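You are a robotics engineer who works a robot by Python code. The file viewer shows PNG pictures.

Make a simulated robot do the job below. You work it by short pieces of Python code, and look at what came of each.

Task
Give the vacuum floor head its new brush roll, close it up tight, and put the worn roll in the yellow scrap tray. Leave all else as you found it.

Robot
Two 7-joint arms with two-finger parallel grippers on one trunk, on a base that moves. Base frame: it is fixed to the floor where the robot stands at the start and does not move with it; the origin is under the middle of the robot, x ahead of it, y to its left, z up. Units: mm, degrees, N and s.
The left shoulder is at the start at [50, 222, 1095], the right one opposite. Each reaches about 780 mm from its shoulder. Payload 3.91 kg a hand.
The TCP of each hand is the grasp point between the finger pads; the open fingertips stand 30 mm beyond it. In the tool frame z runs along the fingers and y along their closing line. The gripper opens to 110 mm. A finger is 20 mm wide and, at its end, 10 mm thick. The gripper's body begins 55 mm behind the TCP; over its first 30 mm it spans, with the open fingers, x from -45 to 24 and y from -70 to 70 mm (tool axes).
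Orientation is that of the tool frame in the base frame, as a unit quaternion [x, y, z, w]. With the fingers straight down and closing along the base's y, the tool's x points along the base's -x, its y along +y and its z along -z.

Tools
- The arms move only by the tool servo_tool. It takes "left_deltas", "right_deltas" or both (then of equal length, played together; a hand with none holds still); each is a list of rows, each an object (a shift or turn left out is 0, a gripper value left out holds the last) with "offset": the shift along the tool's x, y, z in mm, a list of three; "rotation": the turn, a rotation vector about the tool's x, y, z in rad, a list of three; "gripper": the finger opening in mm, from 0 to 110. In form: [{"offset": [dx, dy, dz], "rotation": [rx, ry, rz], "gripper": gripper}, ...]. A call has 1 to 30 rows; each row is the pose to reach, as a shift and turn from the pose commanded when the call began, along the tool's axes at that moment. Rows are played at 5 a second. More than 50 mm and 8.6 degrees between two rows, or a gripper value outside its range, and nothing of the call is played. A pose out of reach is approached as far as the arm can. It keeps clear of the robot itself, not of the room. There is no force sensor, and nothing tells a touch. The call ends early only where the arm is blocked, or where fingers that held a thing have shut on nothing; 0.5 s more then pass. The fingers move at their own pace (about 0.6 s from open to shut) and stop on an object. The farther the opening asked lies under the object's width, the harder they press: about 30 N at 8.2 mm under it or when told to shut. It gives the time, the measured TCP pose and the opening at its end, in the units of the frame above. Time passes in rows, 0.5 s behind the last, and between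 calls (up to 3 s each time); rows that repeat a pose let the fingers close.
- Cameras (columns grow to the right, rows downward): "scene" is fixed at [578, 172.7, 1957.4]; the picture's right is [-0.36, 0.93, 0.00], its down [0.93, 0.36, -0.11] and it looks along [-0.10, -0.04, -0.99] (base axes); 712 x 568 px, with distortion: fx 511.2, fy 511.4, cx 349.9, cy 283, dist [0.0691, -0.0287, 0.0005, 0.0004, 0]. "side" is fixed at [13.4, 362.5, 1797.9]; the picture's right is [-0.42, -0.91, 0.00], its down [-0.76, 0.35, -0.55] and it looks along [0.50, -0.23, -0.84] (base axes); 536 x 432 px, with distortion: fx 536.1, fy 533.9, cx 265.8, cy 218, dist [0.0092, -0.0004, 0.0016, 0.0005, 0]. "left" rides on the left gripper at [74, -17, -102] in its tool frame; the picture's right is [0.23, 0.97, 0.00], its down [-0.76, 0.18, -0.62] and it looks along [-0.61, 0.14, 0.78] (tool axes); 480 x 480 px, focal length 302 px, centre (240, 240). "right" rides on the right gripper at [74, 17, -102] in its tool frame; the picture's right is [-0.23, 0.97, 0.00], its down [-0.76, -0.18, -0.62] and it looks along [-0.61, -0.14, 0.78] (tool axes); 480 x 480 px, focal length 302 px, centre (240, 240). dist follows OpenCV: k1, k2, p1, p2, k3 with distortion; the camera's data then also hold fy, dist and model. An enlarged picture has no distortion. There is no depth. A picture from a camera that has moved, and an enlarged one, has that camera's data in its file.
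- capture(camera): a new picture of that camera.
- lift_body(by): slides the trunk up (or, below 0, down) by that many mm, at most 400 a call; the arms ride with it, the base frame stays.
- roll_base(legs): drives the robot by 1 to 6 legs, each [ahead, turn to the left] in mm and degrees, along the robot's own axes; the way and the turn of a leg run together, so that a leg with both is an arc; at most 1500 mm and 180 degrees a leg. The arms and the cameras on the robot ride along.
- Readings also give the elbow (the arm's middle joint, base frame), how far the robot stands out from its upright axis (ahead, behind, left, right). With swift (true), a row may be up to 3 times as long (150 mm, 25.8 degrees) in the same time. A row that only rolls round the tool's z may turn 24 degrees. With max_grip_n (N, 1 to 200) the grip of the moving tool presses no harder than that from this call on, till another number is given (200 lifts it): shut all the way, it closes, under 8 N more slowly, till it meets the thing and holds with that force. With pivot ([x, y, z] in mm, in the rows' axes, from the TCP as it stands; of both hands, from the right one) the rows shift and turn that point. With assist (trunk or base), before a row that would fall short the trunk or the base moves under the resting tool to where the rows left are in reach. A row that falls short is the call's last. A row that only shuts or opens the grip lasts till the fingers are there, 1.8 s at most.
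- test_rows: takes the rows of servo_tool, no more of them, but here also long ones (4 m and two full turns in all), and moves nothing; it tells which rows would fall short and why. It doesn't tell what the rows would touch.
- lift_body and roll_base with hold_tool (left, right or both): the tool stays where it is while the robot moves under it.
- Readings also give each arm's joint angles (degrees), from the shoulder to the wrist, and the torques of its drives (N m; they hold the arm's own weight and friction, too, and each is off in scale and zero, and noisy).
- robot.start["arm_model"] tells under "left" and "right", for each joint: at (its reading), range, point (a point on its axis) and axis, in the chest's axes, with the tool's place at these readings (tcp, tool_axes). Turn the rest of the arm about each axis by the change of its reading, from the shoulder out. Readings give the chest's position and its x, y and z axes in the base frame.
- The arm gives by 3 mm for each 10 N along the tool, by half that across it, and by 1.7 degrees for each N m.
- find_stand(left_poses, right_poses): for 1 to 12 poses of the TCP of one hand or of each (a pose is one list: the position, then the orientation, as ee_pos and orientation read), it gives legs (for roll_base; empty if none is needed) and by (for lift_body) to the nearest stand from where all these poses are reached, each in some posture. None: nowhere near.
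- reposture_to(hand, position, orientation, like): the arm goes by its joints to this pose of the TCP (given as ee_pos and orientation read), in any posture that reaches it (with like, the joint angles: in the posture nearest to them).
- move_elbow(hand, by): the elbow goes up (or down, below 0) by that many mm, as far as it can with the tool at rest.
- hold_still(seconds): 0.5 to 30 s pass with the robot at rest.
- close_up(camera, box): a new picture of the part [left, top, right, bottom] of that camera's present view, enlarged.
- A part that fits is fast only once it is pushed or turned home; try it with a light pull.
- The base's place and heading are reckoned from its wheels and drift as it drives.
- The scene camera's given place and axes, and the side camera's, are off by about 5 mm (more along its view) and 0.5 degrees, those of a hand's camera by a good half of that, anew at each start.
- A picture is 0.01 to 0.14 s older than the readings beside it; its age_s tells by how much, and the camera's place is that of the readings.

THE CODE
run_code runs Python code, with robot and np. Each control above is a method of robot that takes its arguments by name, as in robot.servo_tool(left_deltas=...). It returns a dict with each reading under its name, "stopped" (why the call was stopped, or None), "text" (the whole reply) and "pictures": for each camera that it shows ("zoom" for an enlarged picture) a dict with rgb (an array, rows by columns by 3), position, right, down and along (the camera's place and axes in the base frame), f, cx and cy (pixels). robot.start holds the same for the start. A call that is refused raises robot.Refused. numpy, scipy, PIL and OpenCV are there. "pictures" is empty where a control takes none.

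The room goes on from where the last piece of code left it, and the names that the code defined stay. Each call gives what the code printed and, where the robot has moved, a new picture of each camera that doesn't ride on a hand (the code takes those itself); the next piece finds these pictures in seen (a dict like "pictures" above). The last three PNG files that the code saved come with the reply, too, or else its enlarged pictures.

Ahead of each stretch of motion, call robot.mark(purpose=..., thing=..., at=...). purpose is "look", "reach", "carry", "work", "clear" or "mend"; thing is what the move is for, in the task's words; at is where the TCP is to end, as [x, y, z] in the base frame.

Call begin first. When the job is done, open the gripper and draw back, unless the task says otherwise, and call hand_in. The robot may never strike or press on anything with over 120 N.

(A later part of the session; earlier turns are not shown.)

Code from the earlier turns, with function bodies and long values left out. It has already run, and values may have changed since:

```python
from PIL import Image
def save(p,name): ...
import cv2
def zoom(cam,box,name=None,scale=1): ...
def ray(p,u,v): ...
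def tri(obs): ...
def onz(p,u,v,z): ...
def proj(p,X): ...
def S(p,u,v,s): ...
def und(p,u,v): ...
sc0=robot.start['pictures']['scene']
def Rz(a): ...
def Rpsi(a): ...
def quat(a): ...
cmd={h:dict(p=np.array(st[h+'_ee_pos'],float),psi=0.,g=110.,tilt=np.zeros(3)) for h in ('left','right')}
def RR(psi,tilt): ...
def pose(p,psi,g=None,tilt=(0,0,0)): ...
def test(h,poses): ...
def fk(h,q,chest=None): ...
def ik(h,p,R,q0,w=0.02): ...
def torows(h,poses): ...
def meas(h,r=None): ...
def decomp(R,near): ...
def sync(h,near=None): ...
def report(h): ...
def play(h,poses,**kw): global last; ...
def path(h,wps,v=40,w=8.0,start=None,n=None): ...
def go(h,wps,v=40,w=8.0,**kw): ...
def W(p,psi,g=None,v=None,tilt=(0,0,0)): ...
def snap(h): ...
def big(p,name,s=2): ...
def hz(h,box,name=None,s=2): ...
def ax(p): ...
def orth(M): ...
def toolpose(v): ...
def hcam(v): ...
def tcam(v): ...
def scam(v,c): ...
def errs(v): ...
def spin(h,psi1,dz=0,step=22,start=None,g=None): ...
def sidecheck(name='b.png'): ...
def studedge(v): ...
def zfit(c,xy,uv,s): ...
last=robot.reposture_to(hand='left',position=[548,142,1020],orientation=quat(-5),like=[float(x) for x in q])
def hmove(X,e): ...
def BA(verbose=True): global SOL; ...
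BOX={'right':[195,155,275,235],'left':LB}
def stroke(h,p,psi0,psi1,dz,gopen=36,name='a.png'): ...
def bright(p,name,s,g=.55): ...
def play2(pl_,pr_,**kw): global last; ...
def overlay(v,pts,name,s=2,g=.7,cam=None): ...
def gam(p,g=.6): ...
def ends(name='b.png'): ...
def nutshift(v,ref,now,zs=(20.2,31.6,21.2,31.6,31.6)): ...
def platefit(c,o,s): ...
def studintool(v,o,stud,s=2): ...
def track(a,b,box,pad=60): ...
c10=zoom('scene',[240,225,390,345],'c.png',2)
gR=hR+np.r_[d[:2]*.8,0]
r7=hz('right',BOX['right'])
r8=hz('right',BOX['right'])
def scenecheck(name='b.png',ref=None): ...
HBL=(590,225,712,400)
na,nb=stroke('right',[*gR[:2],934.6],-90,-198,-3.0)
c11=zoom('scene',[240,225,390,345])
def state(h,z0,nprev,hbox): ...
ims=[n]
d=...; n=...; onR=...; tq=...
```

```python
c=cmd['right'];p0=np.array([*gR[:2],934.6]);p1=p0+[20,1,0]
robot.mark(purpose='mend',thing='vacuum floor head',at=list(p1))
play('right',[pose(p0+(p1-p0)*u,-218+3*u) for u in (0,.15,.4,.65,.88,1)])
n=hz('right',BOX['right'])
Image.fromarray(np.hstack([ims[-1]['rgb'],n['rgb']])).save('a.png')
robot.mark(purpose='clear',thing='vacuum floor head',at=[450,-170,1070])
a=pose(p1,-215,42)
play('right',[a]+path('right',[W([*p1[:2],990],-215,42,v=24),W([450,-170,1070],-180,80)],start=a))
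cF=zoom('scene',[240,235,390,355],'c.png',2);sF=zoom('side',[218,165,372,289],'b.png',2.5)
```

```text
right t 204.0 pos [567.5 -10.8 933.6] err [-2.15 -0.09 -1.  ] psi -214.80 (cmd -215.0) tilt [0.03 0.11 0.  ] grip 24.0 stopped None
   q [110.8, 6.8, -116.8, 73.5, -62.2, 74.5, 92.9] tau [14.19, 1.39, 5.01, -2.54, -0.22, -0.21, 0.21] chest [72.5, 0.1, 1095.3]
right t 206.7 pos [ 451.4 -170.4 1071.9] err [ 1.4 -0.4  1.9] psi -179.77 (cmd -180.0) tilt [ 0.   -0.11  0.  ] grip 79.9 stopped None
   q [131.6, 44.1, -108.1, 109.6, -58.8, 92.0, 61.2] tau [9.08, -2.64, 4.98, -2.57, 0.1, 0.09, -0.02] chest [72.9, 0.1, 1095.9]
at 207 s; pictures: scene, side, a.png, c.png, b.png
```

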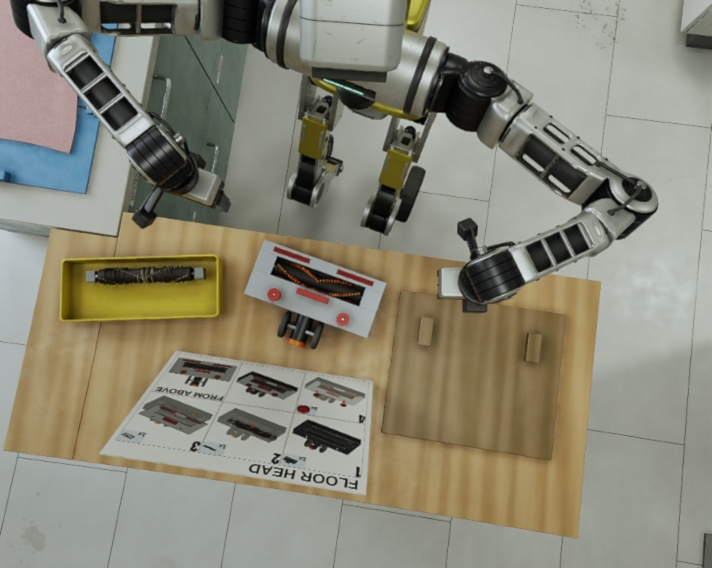

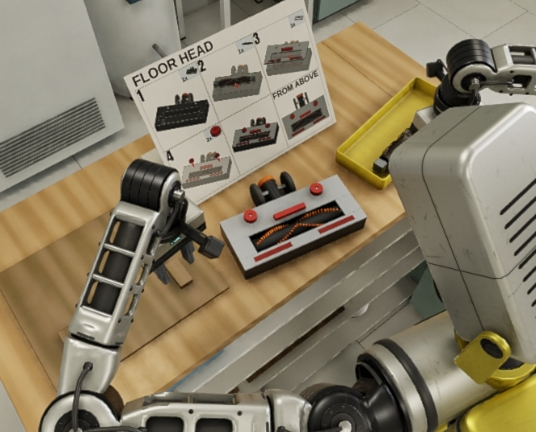

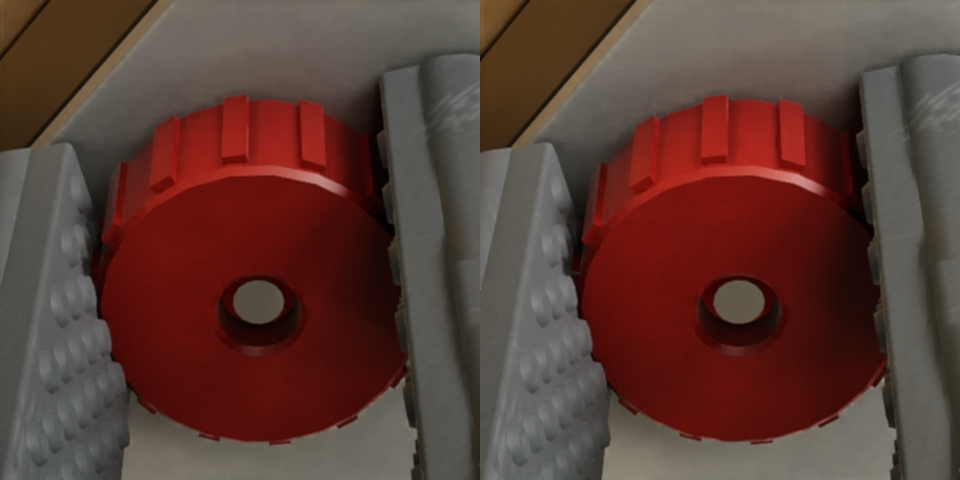

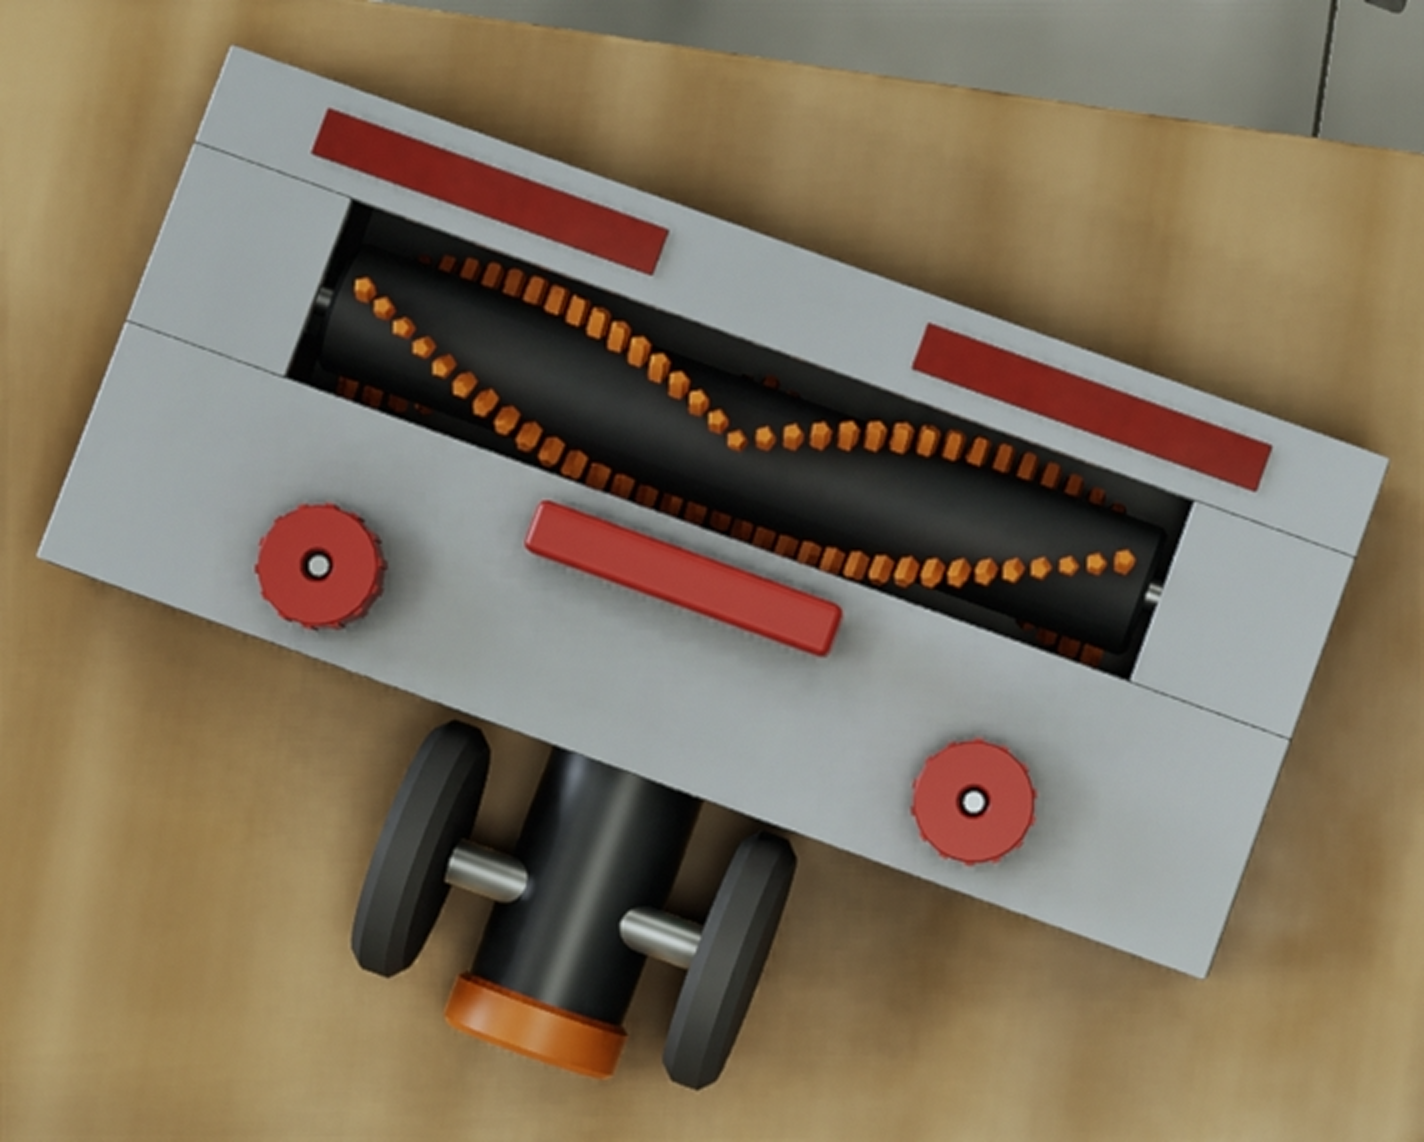

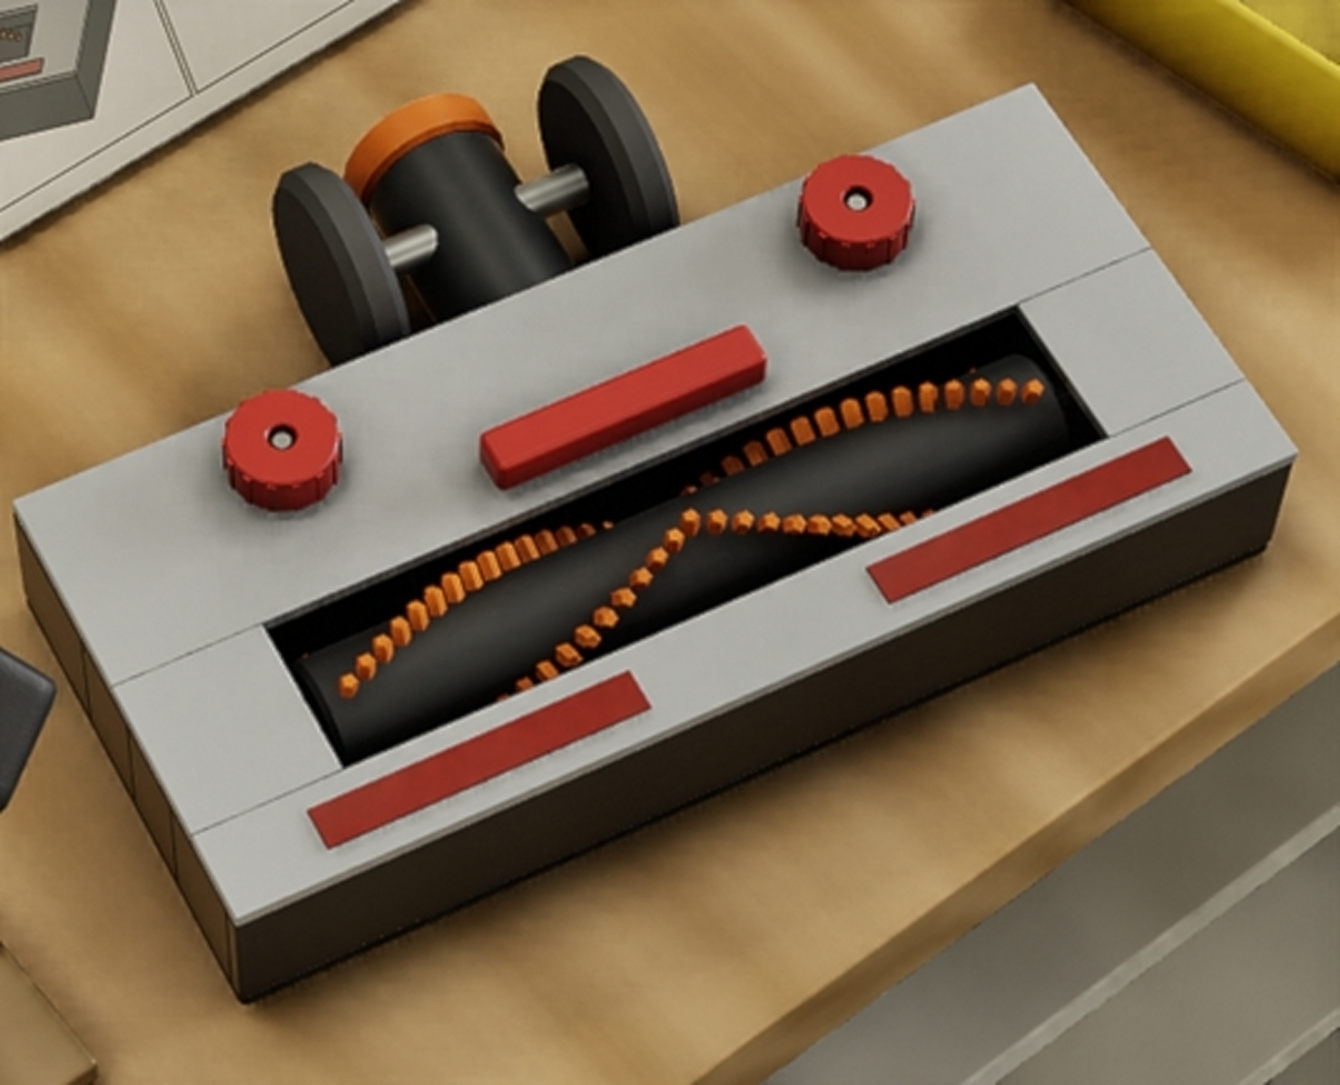

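```python
print(platefit(scam(cF,'scene'),{'NR':(232,44),'NL':(1388,460),'FL':(1205,979),'FR':(36,555)},2))
for a,b in (((232,44),(1298,454)),((1388,460),(238,918)),((1205,979),(13,500)),((36,555),(1032,82))): print(tri([S(scam(cF,'scene'),*a,2),S(scam(sF,'side'),*b,2.5)])[0])
zoom('scene',[45,220,245,370],'a.png')
Image.fromarray(robot.capture(camera='scene')['pictures']['scene']['rgb']//2+sc0['rgb']//2).save('b.png')
```

```text
(array([-0.09,  4.22, -4.66]), np.float64(1.8998984944503263))
[465.65 -71.29 901.77]
[460.12 198.13 901.77]
[579.54 201.05 902.56]
[585.47 -68.58 902.77]
at 207 s; pictures: a.png, b.png
```

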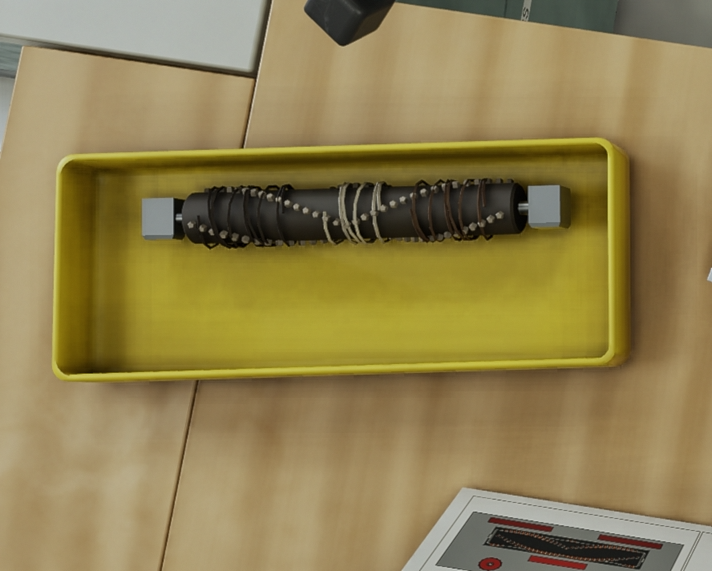

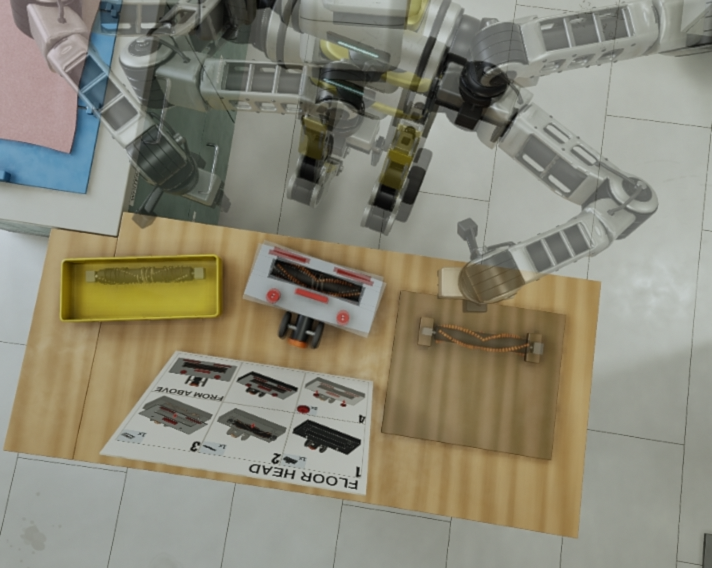

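Request:
hand_in()

```text
Handed in.
```

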